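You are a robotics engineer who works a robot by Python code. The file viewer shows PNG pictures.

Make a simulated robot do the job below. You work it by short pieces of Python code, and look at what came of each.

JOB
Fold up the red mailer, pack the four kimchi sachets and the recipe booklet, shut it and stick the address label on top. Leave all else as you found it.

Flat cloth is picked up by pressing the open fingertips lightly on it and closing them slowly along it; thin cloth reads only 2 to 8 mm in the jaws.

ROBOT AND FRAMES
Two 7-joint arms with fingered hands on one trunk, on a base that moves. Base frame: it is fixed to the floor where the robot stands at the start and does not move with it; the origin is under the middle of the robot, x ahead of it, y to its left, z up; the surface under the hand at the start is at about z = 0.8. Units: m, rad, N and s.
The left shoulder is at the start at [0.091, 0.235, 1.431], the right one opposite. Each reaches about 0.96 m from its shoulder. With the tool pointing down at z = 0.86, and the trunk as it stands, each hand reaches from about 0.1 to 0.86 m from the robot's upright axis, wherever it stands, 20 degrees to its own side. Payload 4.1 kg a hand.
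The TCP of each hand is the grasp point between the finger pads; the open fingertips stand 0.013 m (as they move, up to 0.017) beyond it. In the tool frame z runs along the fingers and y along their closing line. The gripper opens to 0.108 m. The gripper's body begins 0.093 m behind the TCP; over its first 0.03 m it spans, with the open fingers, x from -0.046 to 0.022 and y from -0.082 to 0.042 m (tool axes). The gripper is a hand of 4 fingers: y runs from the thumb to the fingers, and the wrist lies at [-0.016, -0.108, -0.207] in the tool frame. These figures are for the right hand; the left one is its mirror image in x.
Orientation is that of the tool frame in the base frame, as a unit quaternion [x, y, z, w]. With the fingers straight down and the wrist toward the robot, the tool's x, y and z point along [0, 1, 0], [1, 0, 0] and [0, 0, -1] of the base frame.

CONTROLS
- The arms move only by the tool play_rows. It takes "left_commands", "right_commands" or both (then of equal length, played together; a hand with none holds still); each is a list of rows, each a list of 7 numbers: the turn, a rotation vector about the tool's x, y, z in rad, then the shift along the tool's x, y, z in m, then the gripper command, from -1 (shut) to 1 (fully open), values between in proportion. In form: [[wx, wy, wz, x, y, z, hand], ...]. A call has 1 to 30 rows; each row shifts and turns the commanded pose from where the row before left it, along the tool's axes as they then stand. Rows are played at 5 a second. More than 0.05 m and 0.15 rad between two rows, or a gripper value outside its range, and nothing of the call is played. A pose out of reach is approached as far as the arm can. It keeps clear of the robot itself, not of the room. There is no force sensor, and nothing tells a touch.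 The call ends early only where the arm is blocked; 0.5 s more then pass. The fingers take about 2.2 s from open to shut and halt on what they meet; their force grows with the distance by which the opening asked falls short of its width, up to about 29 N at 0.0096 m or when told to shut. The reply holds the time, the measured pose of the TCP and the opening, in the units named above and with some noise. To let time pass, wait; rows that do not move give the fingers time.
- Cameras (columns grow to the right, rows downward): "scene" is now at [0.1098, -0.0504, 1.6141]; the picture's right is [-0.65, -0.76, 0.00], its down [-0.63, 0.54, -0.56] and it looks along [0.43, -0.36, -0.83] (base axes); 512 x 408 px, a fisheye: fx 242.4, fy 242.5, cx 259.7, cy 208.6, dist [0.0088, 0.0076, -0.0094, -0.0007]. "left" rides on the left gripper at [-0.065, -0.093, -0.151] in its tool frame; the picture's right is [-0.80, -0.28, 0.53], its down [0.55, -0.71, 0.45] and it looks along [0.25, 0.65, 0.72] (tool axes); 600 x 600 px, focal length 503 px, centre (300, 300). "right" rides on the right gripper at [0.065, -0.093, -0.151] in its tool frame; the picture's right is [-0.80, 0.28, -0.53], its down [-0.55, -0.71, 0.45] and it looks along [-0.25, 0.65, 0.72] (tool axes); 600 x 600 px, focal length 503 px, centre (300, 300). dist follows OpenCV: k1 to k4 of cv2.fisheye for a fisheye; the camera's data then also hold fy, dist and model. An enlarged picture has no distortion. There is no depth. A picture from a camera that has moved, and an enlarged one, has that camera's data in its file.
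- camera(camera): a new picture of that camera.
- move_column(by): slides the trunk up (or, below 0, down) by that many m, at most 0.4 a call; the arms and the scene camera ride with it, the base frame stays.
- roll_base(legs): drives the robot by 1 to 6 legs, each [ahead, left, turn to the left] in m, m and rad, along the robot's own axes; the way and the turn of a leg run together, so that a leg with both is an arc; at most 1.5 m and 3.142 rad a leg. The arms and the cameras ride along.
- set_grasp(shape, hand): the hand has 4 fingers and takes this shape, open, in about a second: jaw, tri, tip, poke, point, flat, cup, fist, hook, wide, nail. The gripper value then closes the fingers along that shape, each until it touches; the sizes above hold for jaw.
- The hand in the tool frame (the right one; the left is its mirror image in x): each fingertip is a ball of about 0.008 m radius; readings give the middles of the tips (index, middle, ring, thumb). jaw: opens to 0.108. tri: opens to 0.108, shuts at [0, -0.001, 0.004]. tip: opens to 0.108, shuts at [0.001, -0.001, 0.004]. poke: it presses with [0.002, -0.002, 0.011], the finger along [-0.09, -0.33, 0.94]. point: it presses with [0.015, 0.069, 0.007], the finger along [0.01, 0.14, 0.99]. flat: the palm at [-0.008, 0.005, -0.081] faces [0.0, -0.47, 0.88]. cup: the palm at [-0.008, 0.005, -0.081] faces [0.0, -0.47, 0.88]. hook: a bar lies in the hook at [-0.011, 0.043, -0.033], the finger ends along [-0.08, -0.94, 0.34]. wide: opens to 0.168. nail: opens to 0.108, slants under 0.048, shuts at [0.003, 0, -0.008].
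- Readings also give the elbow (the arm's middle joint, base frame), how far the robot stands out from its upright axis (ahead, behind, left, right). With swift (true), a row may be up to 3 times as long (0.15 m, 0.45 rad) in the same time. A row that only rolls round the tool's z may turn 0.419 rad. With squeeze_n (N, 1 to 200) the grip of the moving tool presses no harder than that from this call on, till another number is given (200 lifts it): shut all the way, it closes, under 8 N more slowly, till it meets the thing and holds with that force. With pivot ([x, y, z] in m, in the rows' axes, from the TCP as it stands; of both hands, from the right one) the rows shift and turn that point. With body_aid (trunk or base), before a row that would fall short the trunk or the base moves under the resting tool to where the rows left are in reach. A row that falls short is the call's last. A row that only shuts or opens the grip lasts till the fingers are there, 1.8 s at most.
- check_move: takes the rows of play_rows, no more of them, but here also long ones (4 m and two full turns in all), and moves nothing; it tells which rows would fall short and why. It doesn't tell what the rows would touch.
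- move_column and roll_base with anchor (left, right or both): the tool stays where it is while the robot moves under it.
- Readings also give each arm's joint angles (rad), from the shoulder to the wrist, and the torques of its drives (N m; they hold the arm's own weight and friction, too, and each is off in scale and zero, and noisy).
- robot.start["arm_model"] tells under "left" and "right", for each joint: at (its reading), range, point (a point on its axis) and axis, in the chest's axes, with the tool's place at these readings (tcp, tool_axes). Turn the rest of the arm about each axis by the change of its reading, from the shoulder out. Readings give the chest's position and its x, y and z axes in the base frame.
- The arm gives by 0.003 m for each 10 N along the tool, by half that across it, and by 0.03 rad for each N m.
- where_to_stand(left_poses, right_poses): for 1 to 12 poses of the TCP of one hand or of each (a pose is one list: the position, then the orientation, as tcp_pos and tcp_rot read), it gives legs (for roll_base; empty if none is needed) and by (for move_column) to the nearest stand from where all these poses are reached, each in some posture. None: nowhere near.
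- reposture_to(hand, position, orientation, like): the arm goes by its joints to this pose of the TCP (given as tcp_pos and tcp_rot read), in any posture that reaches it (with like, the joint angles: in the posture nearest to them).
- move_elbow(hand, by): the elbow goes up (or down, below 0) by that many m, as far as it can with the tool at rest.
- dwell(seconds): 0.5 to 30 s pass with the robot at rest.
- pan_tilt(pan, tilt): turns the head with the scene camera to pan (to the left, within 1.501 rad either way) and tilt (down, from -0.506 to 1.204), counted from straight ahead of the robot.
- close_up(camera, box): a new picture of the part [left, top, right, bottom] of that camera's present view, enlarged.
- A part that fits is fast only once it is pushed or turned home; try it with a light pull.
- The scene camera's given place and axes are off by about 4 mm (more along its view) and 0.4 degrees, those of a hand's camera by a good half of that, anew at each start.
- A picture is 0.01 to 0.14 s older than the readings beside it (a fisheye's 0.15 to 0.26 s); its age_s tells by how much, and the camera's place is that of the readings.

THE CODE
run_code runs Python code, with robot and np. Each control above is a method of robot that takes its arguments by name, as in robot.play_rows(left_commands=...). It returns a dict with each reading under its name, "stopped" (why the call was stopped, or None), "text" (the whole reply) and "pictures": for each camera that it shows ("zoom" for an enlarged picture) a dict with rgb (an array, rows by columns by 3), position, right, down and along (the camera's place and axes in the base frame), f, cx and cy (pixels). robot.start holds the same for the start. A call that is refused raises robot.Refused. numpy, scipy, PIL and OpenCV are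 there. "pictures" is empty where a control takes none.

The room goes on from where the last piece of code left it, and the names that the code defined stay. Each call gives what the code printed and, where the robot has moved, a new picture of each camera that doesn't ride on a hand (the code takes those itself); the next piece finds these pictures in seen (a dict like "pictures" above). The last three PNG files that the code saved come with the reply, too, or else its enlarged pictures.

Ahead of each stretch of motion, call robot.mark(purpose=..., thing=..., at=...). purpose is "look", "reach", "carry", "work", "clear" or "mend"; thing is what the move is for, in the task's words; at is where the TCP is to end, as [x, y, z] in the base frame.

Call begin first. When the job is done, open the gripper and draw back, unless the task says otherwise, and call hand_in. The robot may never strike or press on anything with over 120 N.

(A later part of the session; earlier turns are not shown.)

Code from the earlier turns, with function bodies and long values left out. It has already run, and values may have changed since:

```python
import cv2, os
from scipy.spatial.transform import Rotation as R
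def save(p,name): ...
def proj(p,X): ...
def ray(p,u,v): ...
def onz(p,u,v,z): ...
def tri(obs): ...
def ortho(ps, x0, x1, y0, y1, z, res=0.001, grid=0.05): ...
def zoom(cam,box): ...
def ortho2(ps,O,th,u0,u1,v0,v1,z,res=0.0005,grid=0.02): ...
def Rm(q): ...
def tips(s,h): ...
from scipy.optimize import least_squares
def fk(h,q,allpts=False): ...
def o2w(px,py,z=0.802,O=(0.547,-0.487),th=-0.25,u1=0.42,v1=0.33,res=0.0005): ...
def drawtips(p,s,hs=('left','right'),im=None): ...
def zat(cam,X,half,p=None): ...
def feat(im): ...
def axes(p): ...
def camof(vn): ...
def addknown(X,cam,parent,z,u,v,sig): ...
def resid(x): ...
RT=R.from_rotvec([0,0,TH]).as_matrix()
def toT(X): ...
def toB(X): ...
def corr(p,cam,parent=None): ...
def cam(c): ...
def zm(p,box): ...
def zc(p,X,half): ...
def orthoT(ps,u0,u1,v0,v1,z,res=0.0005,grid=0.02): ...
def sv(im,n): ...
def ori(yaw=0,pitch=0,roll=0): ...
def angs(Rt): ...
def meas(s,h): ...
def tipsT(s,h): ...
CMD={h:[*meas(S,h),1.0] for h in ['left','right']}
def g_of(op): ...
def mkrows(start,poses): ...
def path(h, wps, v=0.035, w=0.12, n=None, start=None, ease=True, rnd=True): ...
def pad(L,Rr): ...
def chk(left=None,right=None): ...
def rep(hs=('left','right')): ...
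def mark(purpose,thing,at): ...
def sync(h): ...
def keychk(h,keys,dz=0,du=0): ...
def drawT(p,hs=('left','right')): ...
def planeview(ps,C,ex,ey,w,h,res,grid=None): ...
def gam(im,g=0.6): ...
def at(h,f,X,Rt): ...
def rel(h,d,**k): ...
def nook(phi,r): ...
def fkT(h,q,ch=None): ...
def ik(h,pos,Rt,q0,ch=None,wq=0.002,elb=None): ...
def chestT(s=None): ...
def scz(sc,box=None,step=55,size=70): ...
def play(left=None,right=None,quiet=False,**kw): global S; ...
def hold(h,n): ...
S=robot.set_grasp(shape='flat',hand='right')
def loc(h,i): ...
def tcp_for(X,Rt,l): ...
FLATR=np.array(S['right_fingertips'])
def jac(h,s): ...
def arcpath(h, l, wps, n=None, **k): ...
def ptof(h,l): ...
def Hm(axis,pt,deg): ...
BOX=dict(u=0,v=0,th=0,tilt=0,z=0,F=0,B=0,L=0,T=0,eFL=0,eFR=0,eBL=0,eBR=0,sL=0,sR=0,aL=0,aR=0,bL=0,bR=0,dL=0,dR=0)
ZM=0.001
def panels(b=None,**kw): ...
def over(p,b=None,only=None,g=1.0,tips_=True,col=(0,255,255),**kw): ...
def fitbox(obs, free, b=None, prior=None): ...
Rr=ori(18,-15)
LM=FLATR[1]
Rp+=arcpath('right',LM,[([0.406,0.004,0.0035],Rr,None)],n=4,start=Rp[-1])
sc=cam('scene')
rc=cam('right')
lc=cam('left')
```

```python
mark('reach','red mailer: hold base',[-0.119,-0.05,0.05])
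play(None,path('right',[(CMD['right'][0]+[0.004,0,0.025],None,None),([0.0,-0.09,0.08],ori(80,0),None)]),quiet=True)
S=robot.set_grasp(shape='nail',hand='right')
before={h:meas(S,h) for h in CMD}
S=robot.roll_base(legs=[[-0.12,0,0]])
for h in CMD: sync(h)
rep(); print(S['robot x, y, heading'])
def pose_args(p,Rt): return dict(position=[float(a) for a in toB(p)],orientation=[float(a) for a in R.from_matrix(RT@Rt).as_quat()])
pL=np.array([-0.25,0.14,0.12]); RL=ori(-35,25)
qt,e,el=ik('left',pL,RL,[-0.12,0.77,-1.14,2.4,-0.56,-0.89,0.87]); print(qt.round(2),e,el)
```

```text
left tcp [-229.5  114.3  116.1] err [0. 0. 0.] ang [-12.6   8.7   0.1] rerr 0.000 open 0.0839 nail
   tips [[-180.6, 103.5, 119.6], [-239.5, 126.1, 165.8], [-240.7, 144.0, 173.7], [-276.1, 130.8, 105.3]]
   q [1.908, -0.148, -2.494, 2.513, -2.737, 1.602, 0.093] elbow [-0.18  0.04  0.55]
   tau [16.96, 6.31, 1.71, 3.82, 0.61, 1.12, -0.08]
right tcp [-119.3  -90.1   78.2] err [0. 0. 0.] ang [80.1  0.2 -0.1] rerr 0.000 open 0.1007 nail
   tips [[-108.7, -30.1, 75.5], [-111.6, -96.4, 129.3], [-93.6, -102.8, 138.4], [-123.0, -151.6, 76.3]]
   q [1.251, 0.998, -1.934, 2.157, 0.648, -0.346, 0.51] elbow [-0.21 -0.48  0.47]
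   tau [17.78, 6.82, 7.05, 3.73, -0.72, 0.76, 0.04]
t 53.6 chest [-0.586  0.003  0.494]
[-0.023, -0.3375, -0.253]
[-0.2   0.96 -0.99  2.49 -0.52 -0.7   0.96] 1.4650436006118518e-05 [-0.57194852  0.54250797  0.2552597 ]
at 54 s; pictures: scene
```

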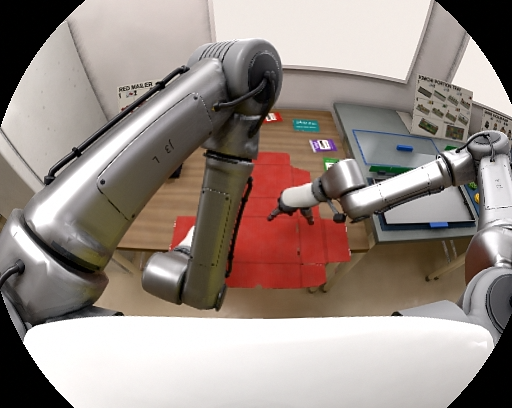

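```python
mark('reach','red mailer: front wall',pL)
try:
    S=robot.reposture_to(hand='left',like=[float(a) for a in qt],**pose_args(pL,RL))
    print(S['text'][:300]); CMD['left'][0]=pL; CMD['left'][1]=RL; rep()
except robot.Refused as e: print('refused',e)
```

```text
t: 58.6
left_tcp_pos: [0.3398, -0.2923, 0.9209]
left_tcp_rot: [0.915, 0.34, 0.074, 0.203]
left_opening: 0.0839
left_shape: nail
left_fingertips: [[0.0001, 0.05, 0.0041], [0.0095, -0.0047, -0.051], [0.0267, -0.0085, -0.0595], [0.006, -0.0502, 0.0033]]
left_joint angles: [-0.223, 0.949, -0.97, 2.487, 
left tcp [-249.7  139.7  118.9] err [ 0.3 -0.3 -1.1] ang [-34.8  25.   -0.2] rerr 0.004 open 0.0839 nail
   tips [[-211.0, 113.0, 136.3], [-265.3, 162.4, 163.1], [-261.3, 180.5, 169.2], [-282.5, 169.8, 94.7]]
   q [-0.223, 0.949, -0.97, 2.487, -0.513, -0.691, 0.941] elbow [-0.58  0.54  0.26]
   tau [2.7, 7.48, 3.69, 8.93, -1.56, 0.81, -0.08]
right tcp [-120.3  -89.8   79. ] err [-1.   0.4  0.8] ang [80.1  0.1  0. ] rerr 0.003 open 0.1007 nail
   tips [[-109.7, -29.8, 76.1], [-112.5, -95.9, 130.1], [-94.5, -102.3, 139.2], [-124.1, -151.2, 77.3]]
   q [1.253, 0.998, -1.936, 2.154, 0.651, -0.342, 0.508] elbow [-0.21 -0.48  0.47]
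   tau [17.71, 7.03, 7.25, 4.34, -0.89, 0.66, 0.02]
t 58.6 chest [-0.589  0.005  0.495]
at 59 s; pictures: scene
```

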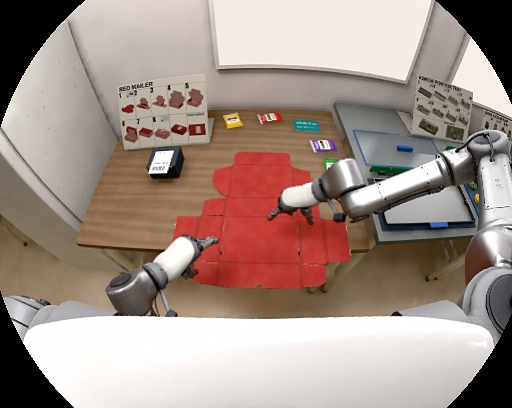

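```python
sc=cam('scene'); zs=scz(sc,[165,145,360,300]); lc=cam('left')
im=orthoT(zs,-0.32,0.28,-0.33,0.33,0.002,res=0.0005,grid=0.02); sv(im,'a.png')
sv(np.hstack([zm(sc,[112,70,212,150])['rgb'],zm(sc,[140,75,190,120])['rgb'],zm(sc,[160,105,212,150])['rgb']]),'b.png')
sv(over(lc),'c.png')
```

```text
at 64 s; pictures: a.png, b.png, c.png
```

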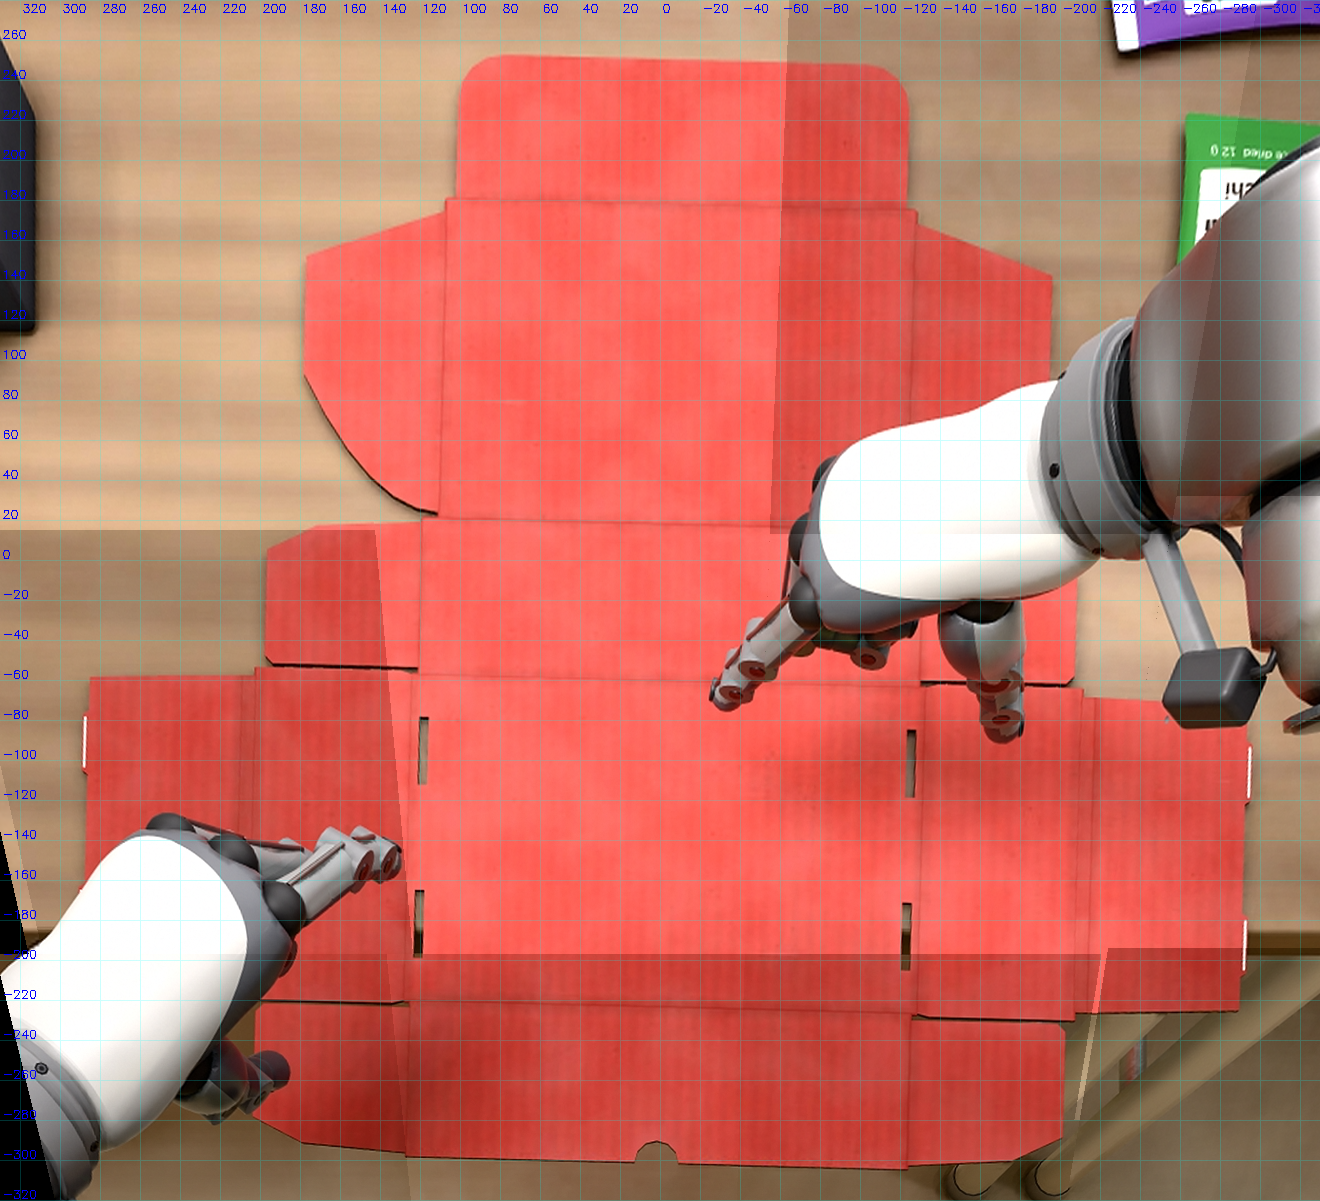

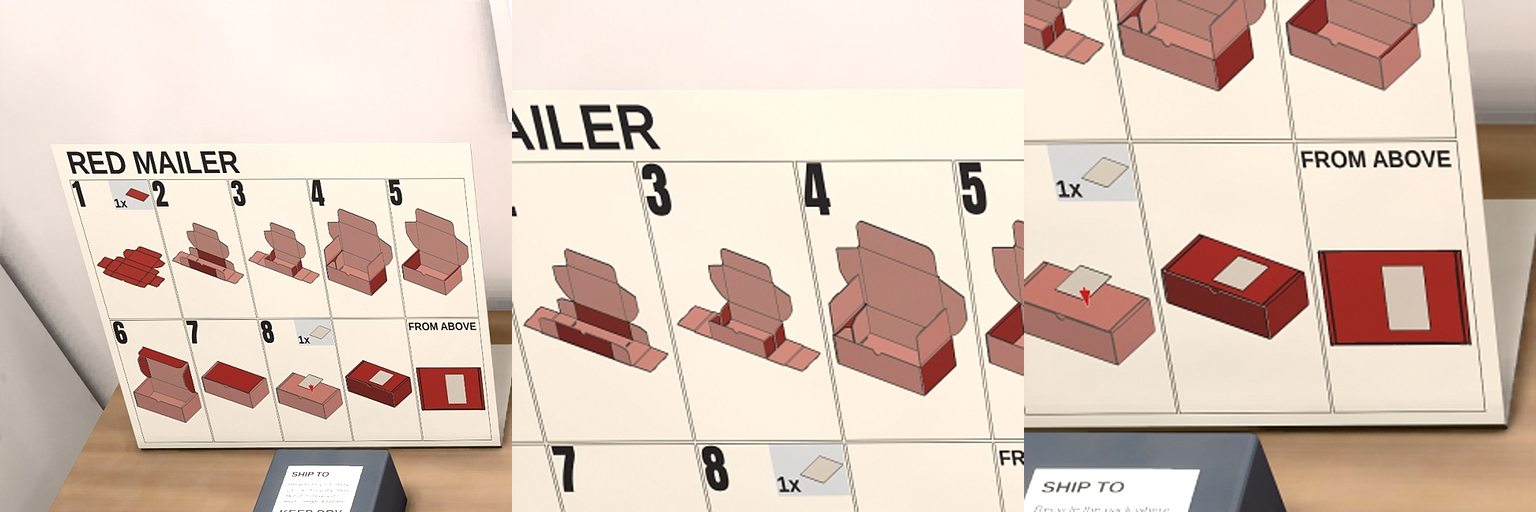

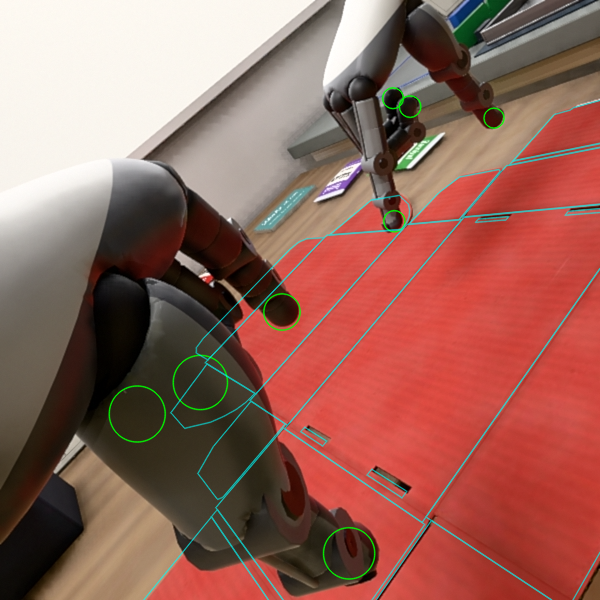

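```python
BOX.update(u=-0.1416,v=-0.0024,th=-1.45)
def bx(p,b=None):
    b=b or BOX; return R.from_euler('ZY',[b['th'],-b['tilt']],degrees=True).apply(np.asarray(p,float))+[b['u'],b['v'],b['z']]
def unbx(p,b=None):
    b=b or BOX; return R.from_euler('ZY',[b['th'],-b['tilt']],degrees=True).inv().apply(np.asarray(p,float)-[b['u'],b['v'],b['z']])
def fw(phi,r,v,off=0.009):
    a=np.radians(phi); return bx([-0.081-r*np.cos(a)-off*np.sin(a),v,0.001+r*np.sin(a)-off*np.cos(a)])
TL=loc('left',3); RL=ori(-30,40)
CMD['right'][2]=1.0
Rp=path('right',[(bx([0.02,-0.057,0.022]),ori(88,0.5),None)],n=6)
Rp+=path('right',[(bx([0.02,-0.057,0.006]),None,None)],n=4,start=Rp[-1])
Lp=arcpath('left',TL,[(bx([-0.188,0.11,0.03]),RL,None),(bx([-0.19,0.10,-0.012]),RL,None),(bx([-0.172,0.095,-0.028]),RL,None),(bx([-0.153,0.095,-0.024]),RL,None)],v=0.025)
mark('reach','red mailer: front wall',Lp[-1][0])
play(Lp,Rp)
Lp=arcpath('left',TL,[(fw(f,r_,0.095),RL,None) for f,r_ in [(0,0.069),(15,0.066),(30,0.064),(45,0.062),(60,0.06)]],v=0.015)
mark('work','red mailer: front wall',Lp[-1][0])
play(Lp)
sc=cam('scene'); lc=cam('left'); rc=cam('right')
def show(n='a.png',box=[165,150,360,310],**kw):
    global sc,lc,rc
    sc=cam('scene'); lc=cam('left'); rc=cam('right')
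    sv(np.hstack([cv2.resize(over(zm(sc,box),**kw),(600,600)),over(lc,**kw),over(rc,**kw)]),n)
show(F=60)
```

```text
left tcp [-263.5   72.9   10.8] err [ 0.2 -0.2  0. ] ang [-30.   39.8   0. ] rerr 0.003 open 0.0839 nail
   tips [[-227.9, 52.4, 39.7], [-290.1, 99.3, 47.0], [-288.8, 118.3, 51.1], [-292.0, 96.3, -23.9]]
   q [-0.675, 0.213, -0.541, 1.934, -1.044, 0.15, 0.892] elbow [-0.75  0.29  0.19]
   tau [-4.2, 0.14, -0.09, 8.54, -0.57, 0.89, -0.07]
right tcp [-123.4  -60.     9.9] err [-0.4 -0.1  3.9] ang [87.7  0.4 -0.2] rerr 0.006 open 0.0998 nail
   tips [[-120.9, 0.9, 7.3], [-115.1, -65.3, 61.0], [-96.4, -69.3, 70.1], [-118.1, -121.5, 9.0]]
   q [1.206, 0.822, -2.0, 1.965, 0.667, -0.234, 0.391] elbow [-0.18 -0.43  0.43]
   tau [16.9, 6.59, 5.01, 3.18, -0.45, 0.32, 0.02]
t 66.3 chest [-0.589  0.004  0.494]
left tcp [-230.6   74.4   81.6] err [-1.1  2.2 -1.7] ang [-30.   39.9  -0. ] rerr 0.002 open 0.0832 nail
   tips [[-195.1, 54.0, 110.5], [-257.3, 100.9, 117.7], [-255.9, 119.9, 121.8], [-259.9, 98.6, 47.2]]
   q [-0.443, 0.499, -0.784, 2.155, -0.956, -0.284, 1.031] elbow [-0.68  0.4   0.18]
   tau [1.36, 0.84, 2.57, 11.11, -1.4, 1.4, -0.02]
t 68.3 chest [-0.589  0.005  0.494]
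at 69 s; pictures: scene, a.png
```

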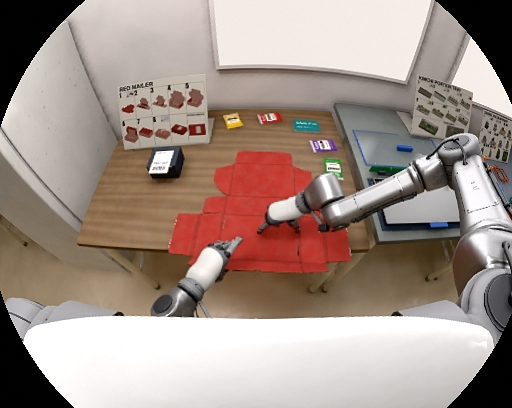

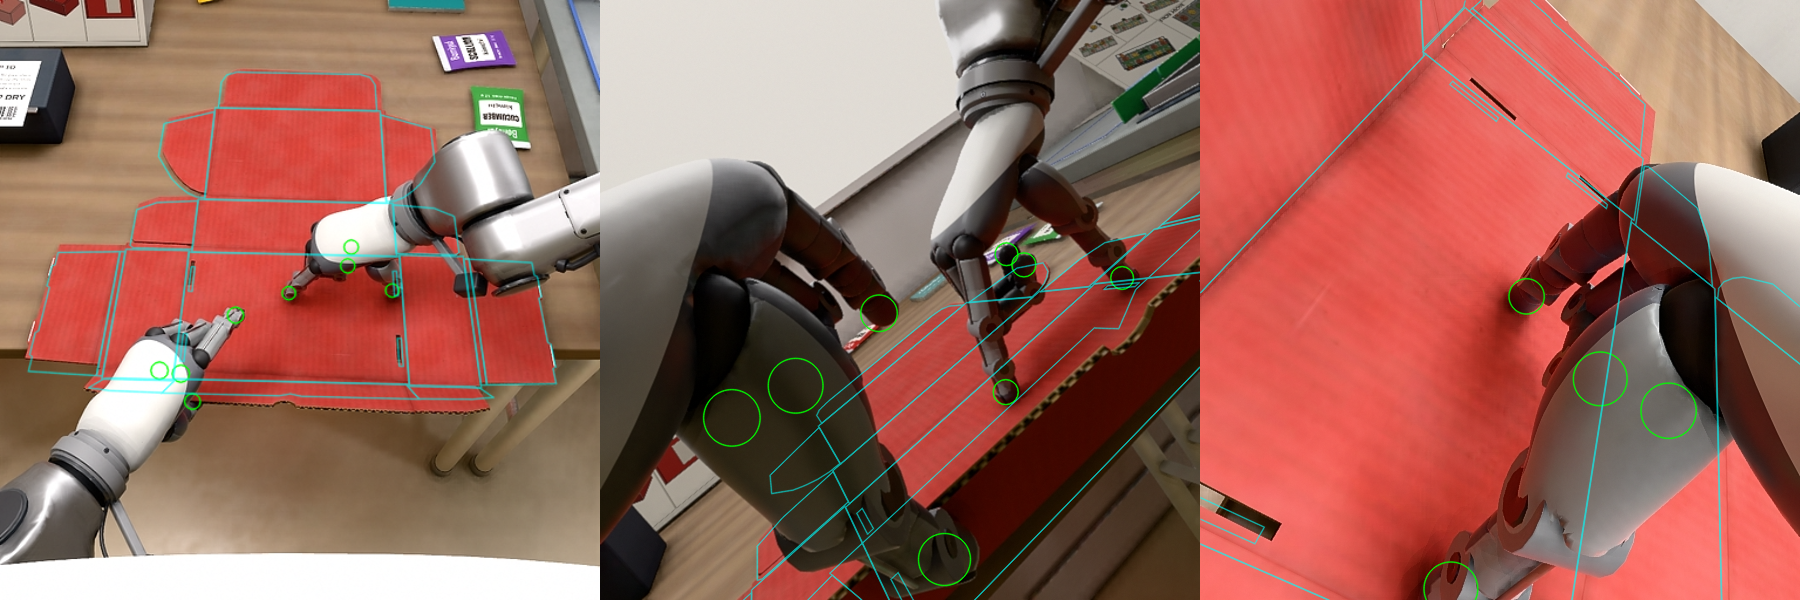

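```python
rep()
z1=zm(sc,[170,195,270,295]); z2=zm(sc,[260,195,360,295])
sv(np.hstack([cv2.resize(over(z,F=50),(900,900)) for z in (z1,z2)]),'a.png')
sv(np.hstack([cv2.resize(gam(z['rgb'],0.7),(900,900)) for z in (lc,rc)]),'b.png')
```

```text
left tcp [-230.6   74.4   81.6] err [-1.1  2.2 -1.7] ang [-30.   39.9  -0. ] rerr 0.002 open 0.0832 nail
   tips [[-195.1, 54.0, 110.5], [-257.3, 100.9, 117.7], [-255.9, 119.9, 121.8], [-259.9, 98.6, 47.2]]
   q [-0.443, 0.499, -0.784, 2.155, -0.956, -0.284, 1.031] elbow [-0.68  0.4   0.18]
   tau [1.36, 0.84, 2.57, 11.11, -1.4, 1.4, -0.02]
right tcp [-121.3  -57.3   12.9] err [1.7 2.6 6.9] ang [87.7  0.8 -0.2] rerr 0.008 open 0.0978 nail
   tips [[-118.7, 2.0, 10.0], [-113.1, -63.0, 64.0], [-94.3, -67.1, 73.1], [-116.1, -118.7, 11.5]]
   q [1.203, 0.827, -1.99, 1.969, 0.663, -0.234, 0.394] elbow [-0.18 -0.43  0.42]
   tau [13.1, 6.3, 1.58, 2.79, -0.15, -0.47, -0.14]
t 68.3 chest [-0.589  0.005  0.494]
at 71 s; pictures: a.png, b.png
```

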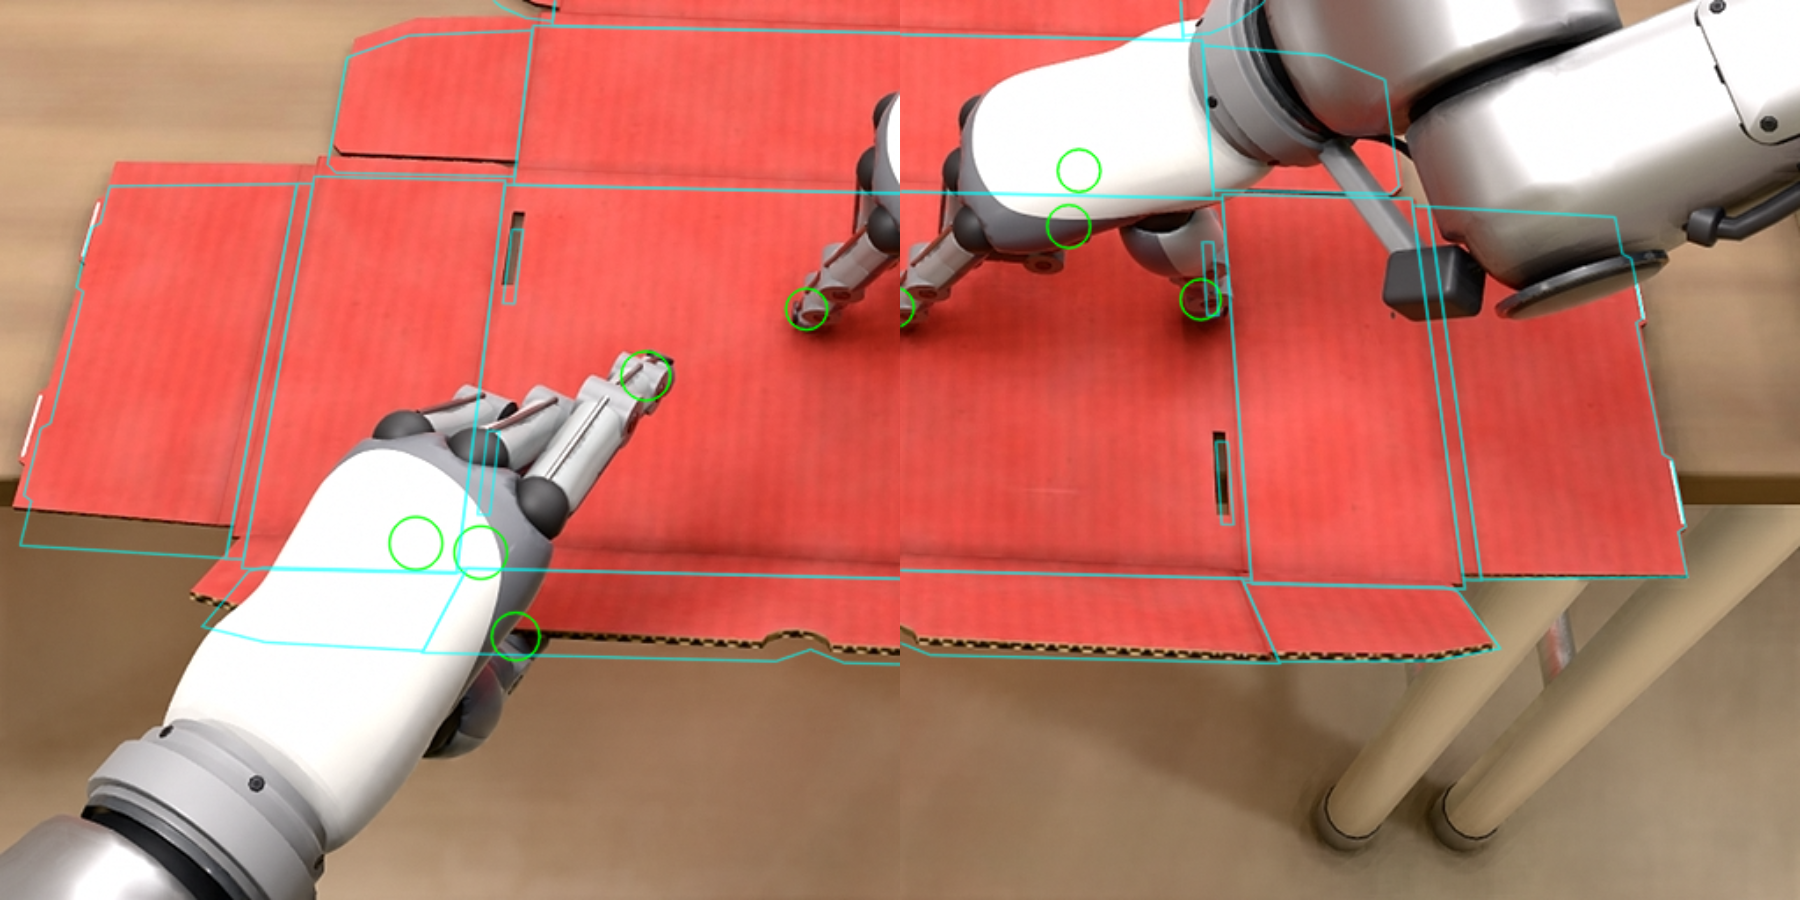

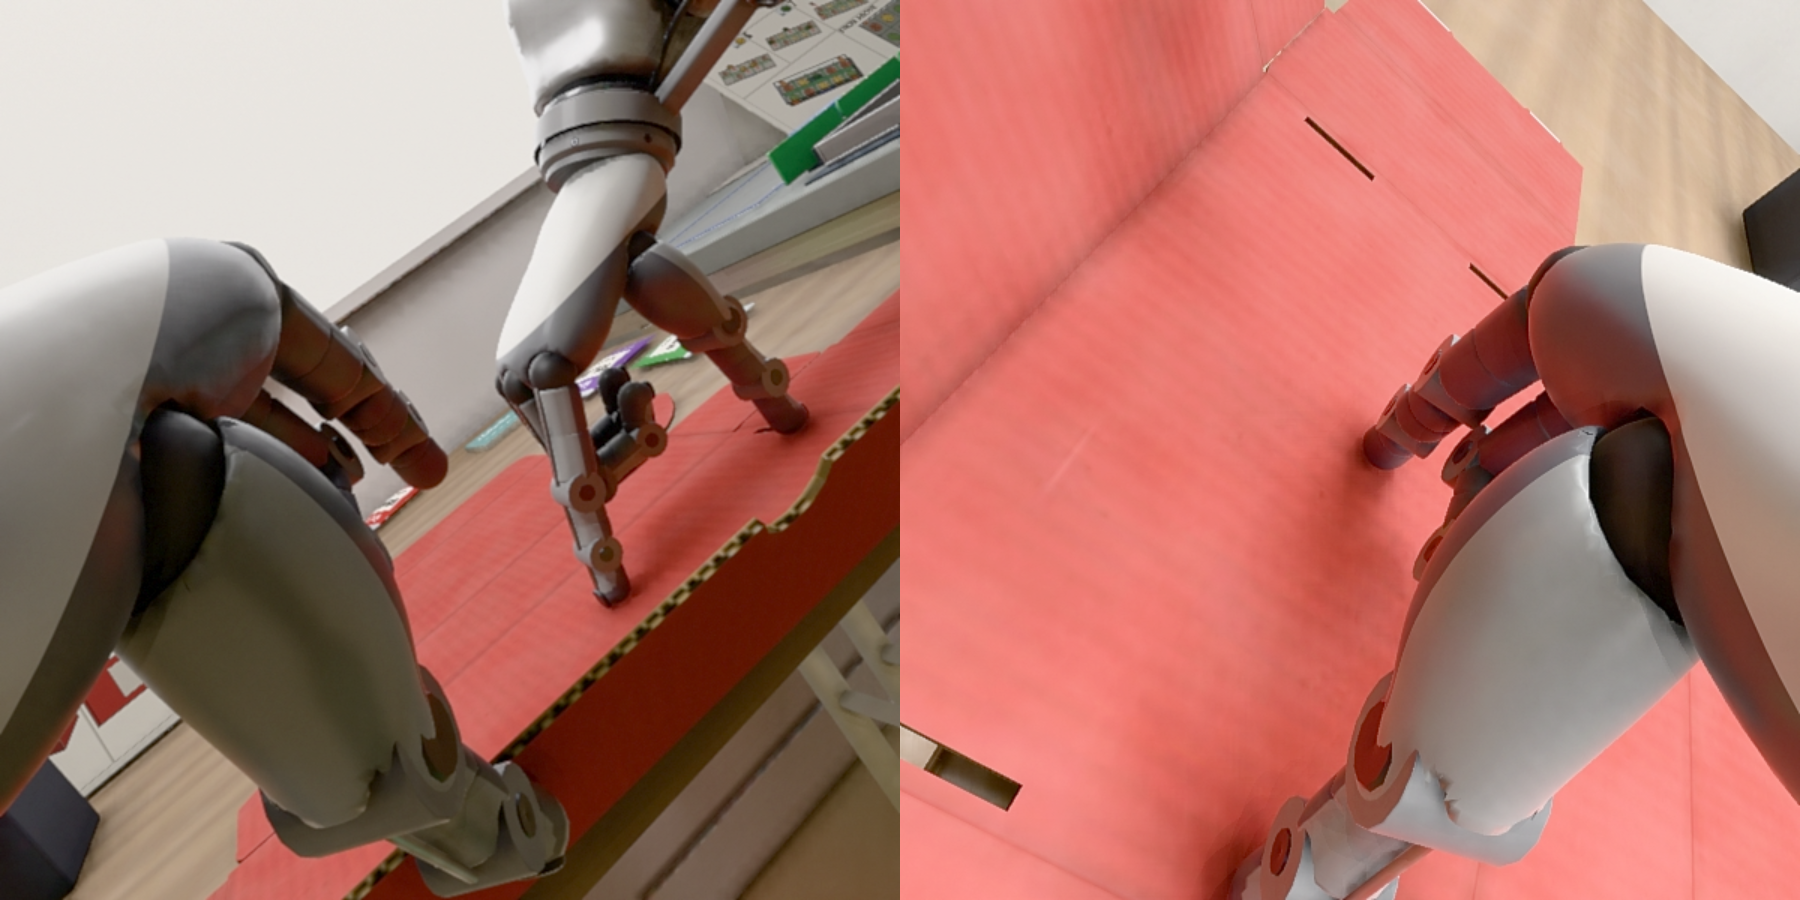

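```python
Lp=hold('left',2)+arcpath('left',TL,[(fw(f,r_,0.09),RL,None) for f,r_ in [(70,0.062),(80,0.063),(90,0.064),(100,0.064)]],v=0.012)
mark('work','red mailer: front wall',Lp[-1][0])
play(Lp,rel('right',[0,0,-0.006],n=3))
show(F=95)
z1=zm(sc,[170,195,270,295]); z2=zm(sc,[260,195,360,295])
sv(np.hstack([cv2.resize(over(z,F=95),(900,900)) for z in (z1,z2)]),'b.png')
```

```text
left tcp [-191.    66.9  100.9] err [-1.4  0.7  0.5] ang [-30.   39.7  -0.2] rerr 0.006 open 0.0849 nail
   tips [[-155.3, 46.5, 129.7], [-217.5, 93.3, 137.1], [-216.1, 112.4, 141.1], [-219.0, 89.1, 67.7]]
   q [-0.271, 0.548, -0.859, 2.18, -0.834, -0.442, 1.019] elbow [-0.61  0.42  0.16]
   tau [4.8, 1.03, 3.95, 9.14, -1.51, 0.92, -0.17]
right tcp [-121.7  -56.4   10.5] err [ 1.4  3.5 10.5] ang [87.7  1.  -0.3] rerr 0.011 open 0.0976 nail
   tips [[-119.1, 0.2, 7.7], [-113.5, -62.2, 61.6], [-94.8, -66.2, 70.7], [-116.4, -117.8, 9.0]]
   q [1.197, 0.822, -1.99, 1.958, 0.661, -0.227, 0.389] elbow [-0.19 -0.43  0.43]
   tau [11.39, 6.06, -1.84, 0.52, 0.34, -1.56, -0.22]
t 72.9 chest [-0.591  0.004  0.495]
at 74 s; pictures: scene, a.png, b.png
```

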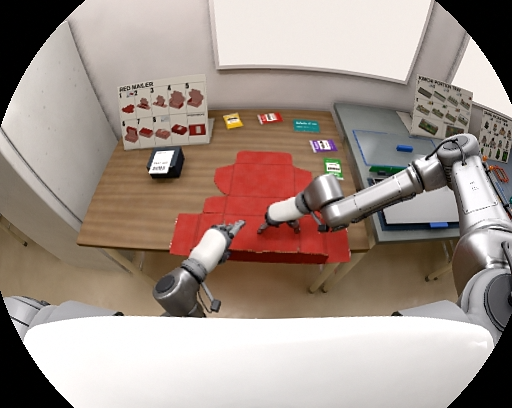

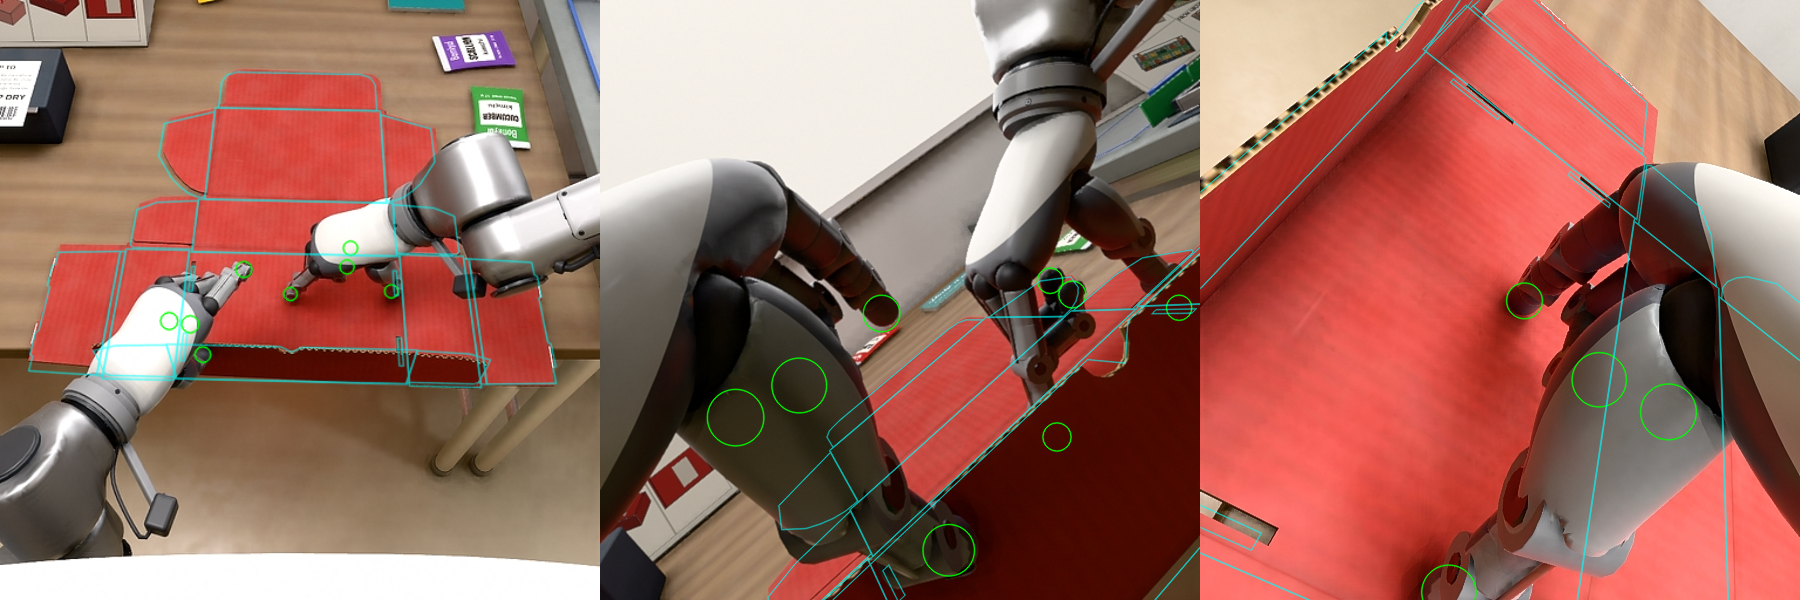

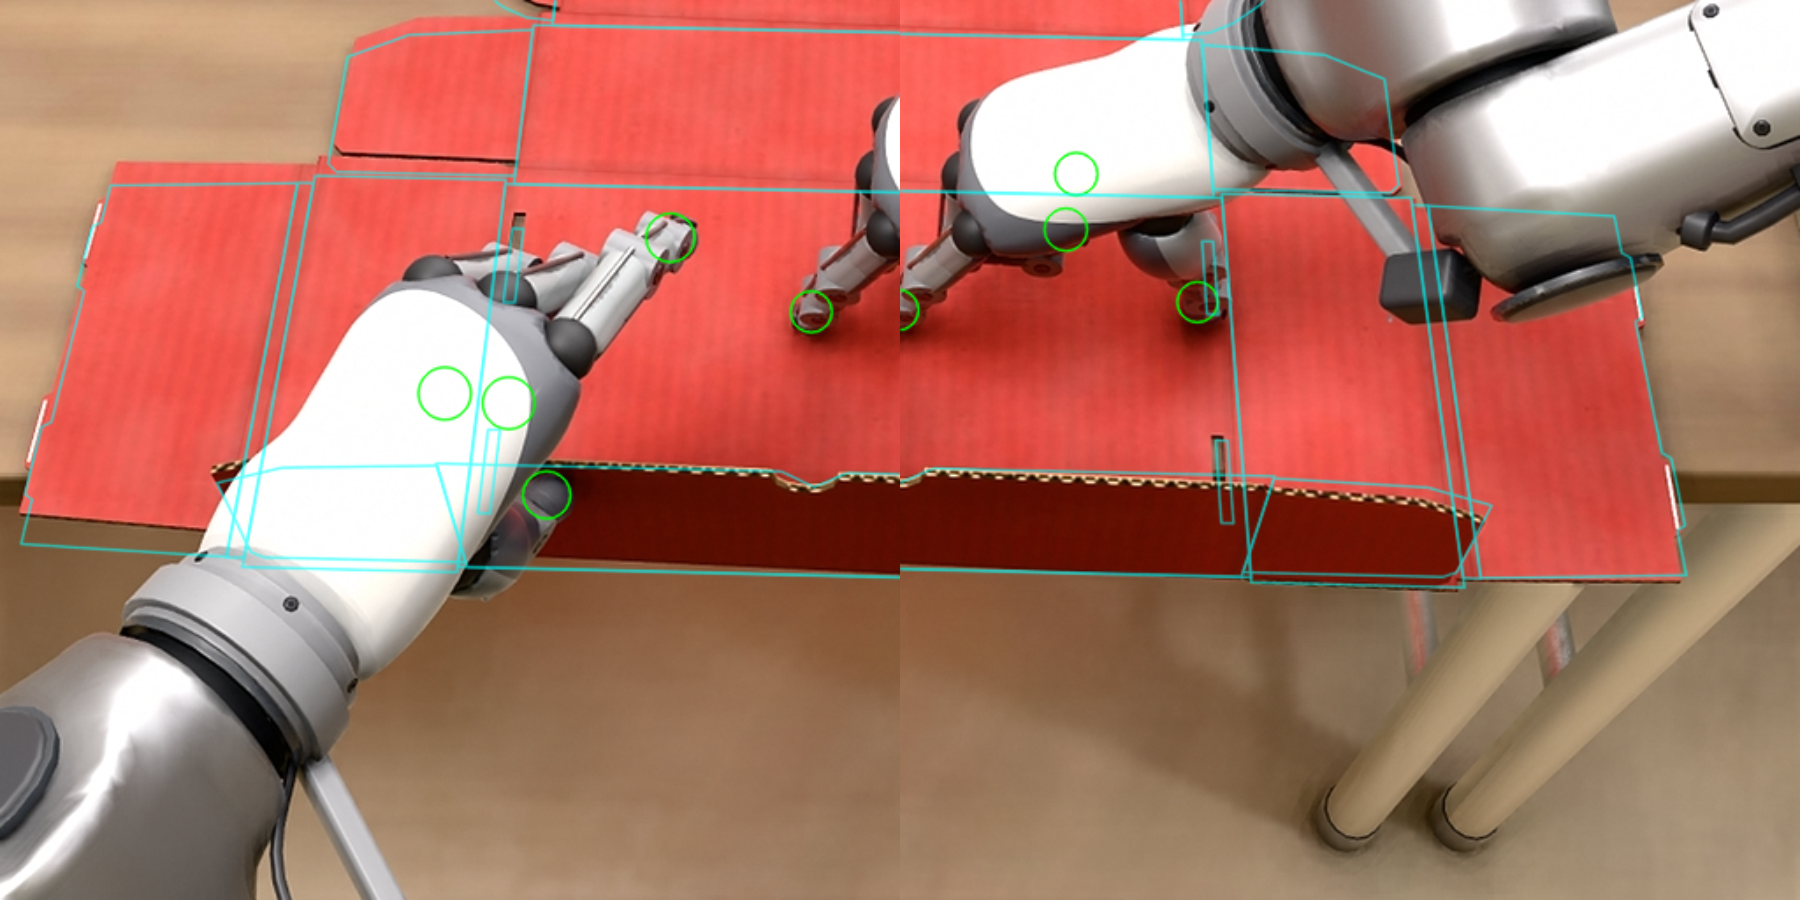

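```python
BOX.update(u=-0.1385,v=-0.003,th=-3.0)
Lp=arcpath('left',TL,[(fw(f,r_,0.09),RL,None) for f,r_ in [(105,0.064),(112,0.064),(120,0.064)]],v=0.012)
play(Lp)
sc=cam('scene'); rc=cam('right'); z2=zm(sc,[260,195,360,295])
A1=np.hstack([cv2.resize(over(z2,F=115),(600,600)),over(rc,F=115)])
Lp=arcpath('left',TL,[(fw(f,r_,0.09),RL,None) for f,r_ in [(105,0.064),(90,0.064),(70,0.066),(55,0.07)]],v=0.02)
mark('clear','red mailer: front wall',Lp[-1][0])
play(Lp)
sc=cam('scene'); rc=cam('right'); z2=zm(sc,[260,195,360,295])
sv(np.vstack([A1,np.hstack([cv2.resize(over(z2,F=90),(600,600)),over(rc,F=90)])]),'a.png')
```

```text
left tcp [-164.9   66.    97.6] err [-2.9 -0.5  1.9] ang [-30.   39.7  -0.2] rerr 0.006 open 0.0861 nail
   tips [[-129.3, 45.7, 126.4], [-191.5, 92.5, 133.8], [-190.1, 111.6, 137.8], [-194.0, 89.7, 63.4]]
   q [-0.201, 0.541, -0.85, 2.136, -0.777, -0.45, 1.018] elbow [-0.58  0.42  0.16]
   tau [5.02, 2.0, 5.11, 8.53, -1.5, 0.38, -0.32]
t 77.4 chest [-0.591  0.004  0.495]
left tcp [-234.    69.2   87. ] err [-0.3 -1.  -1. ] ang [-30.2  39.9  -0.1] rerr 0.004 open 0.084 nail
   tips [[-198.5, 48.7, 115.9], [-260.6, 95.7, 123.1], [-259.2, 114.8, 127.2], [-262.2, 92.1, 53.2]]
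   q [-0.443, 0.503, -0.799, 2.173, -0.956, -0.304, 1.023] elbow [-0.67  0.4   0.18]
   tau [-2.04, 2.52, 1.77, 9.19, -1.1, 0.95, -0.03]
t 79.2 chest [-0.59   0.004  0.494]
at 79 s; pictures: scene, a.png
```

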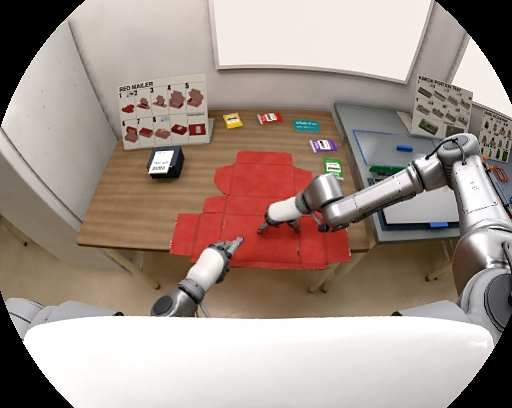

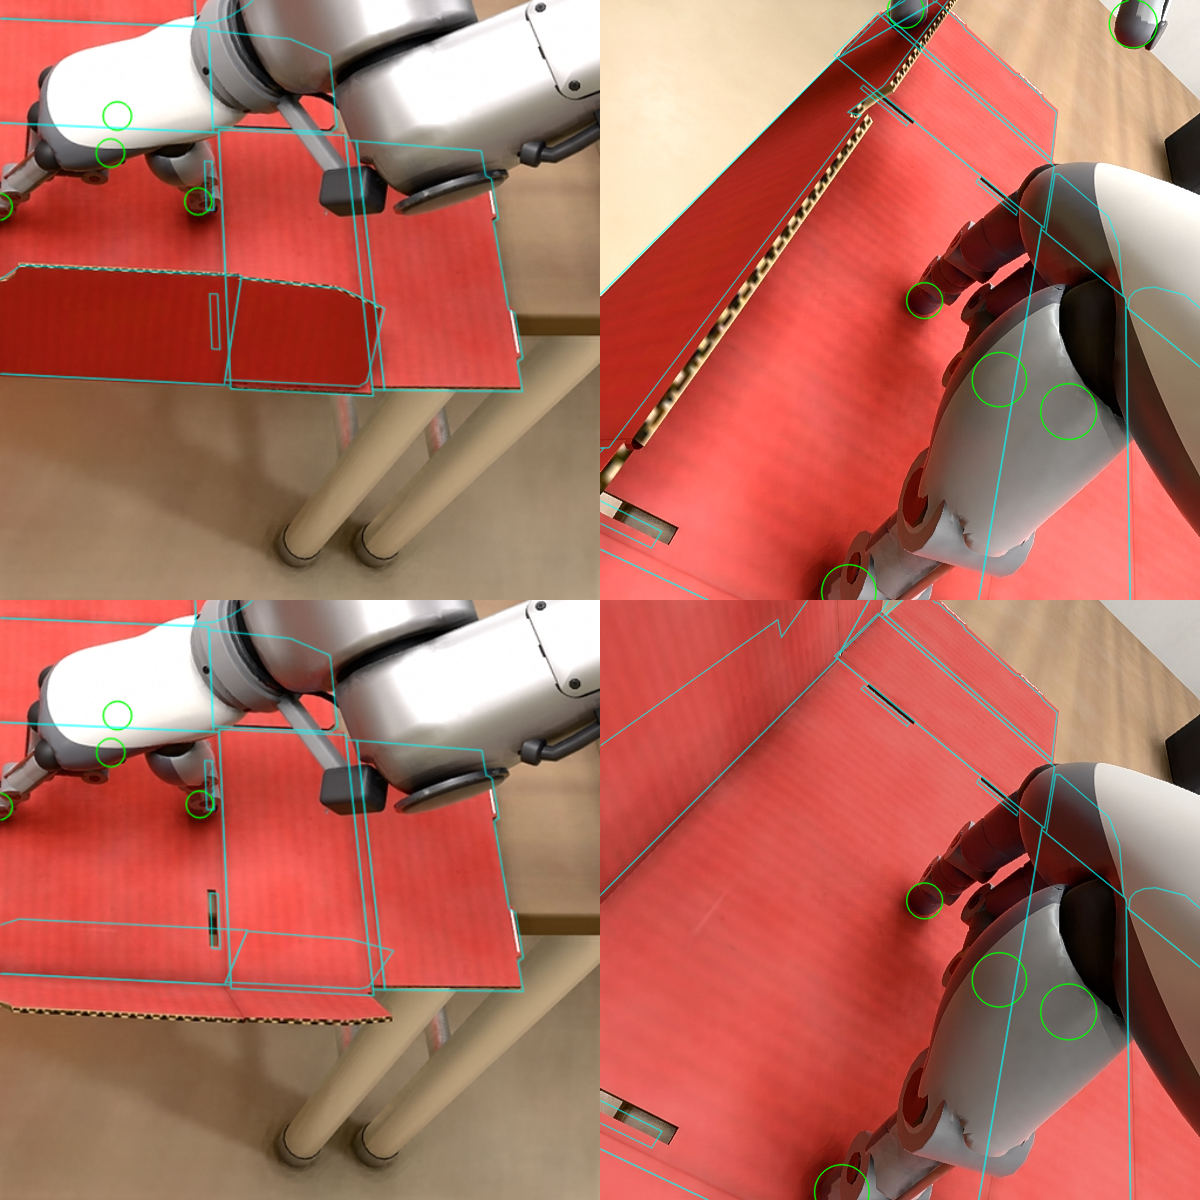

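```python
k=512/600
b=fitbox([(z2,'F',5,246*k,418*k)],['F'])
lc=cam('left'); sc=cam('scene')
sv(np.hstack([over(lc,b,g=0.6),over(zc(lc,tipsT(S,'left')[3],90),b,g=0.6),cv2.resize(over(zc(sc,tipsT(S,'left')[3],16),b),(600,600))]),'a.png')
pp=panels(b)['F']; n=np.cross(pp[1]-pp[0],pp[6]-pp[0]); n/=np.linalg.norm(n); print('thumb off the wall',(tipsT(S,'left')[3]-pp[0])@n)
```

```text
{'F': 58.4} res mm [0.9]
thumb off the wall -0.013067456341662734
at 82 s; pictures: a.png
```

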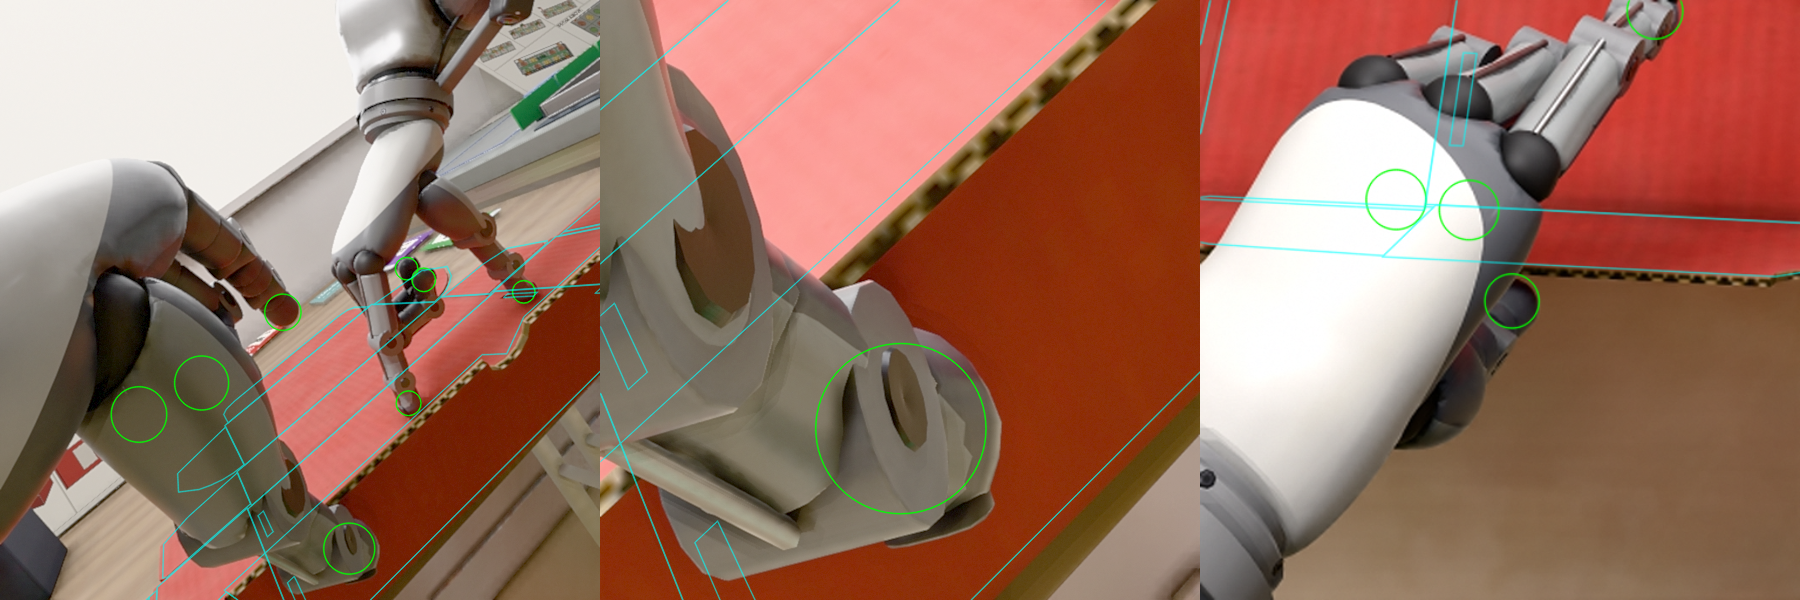

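```python
Lp=arcpath('left',TL,[(fw(f,0.064,0.09),RL,None) for f in [70,85,100,115,130,142,152]],v=0.022)
mark('work','red mailer: front wall',Lp[-1][0])
play(Lp)
sc=cam('scene'); rc=cam('right'); z2=zm(sc,[260,195,360,295]); Zq=z2
A1=np.hstack([cv2.resize(over(z2,F=148),(600,600)),over(rc,F=148)])
Lp=arcpath('left',TL,[(fw(f,0.064,0.09),RL,None) for f in [135,120,105,90,75,62]],v=0.025)
mark('clear','red mailer: front wall',Lp[-1][0])
play(Lp)
sc=cam('scene'); rc=cam('right'); z2=zm(sc,[260,195,360,295])
sv(np.vstack([A1,np.hstack([cv2.resize(over(z2,F=80),(600,600)),over(rc,F=80)])]),'a.png')
```

```text
left tcp [-140.3   64.7   79.4] err [-6.3 -0.3  5.6] ang [-29.6  38.5  -0.2] rerr 0.028 open 0.0835 nail
   tips [[-104.0, 44.3, 107.3], [-166.4, 90.6, 116.4], [-165.0, 109.6, 120.6], [-170.3, 88.0, 46.6]]
   q [-0.138, 0.529, -0.846, 2.061, -0.735, -0.449, 1.025] elbow [-0.56  0.42  0.15]
   tau [5.28, 4.51, 5.52, 0.79, -0.25, -0.89, -0.59]
t 83.7 chest [-0.593  0.005  0.494]
left tcp [-223.8   69.9   88.6] err [0.4 0.2 0.5] ang [-30.   39.9   0.1] rerr 0.003 open 0.0825 nail
   tips [[-188.2, 49.4, 117.5], [-250.5, 96.2, 124.8], [-249.1, 115.3, 128.9], [-252.9, 94.4, 54.8]]
   q [-0.405, 0.517, -0.813, 2.169, -0.942, -0.332, 1.035] elbow [-0.66  0.41  0.17]
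   tau [0.08, 2.87, 2.1, 9.08, -0.99, 0.73, -0.04]
t 85.6 chest [-0.59   0.005  0.494]
at 86 s; pictures: scene, a.png
```

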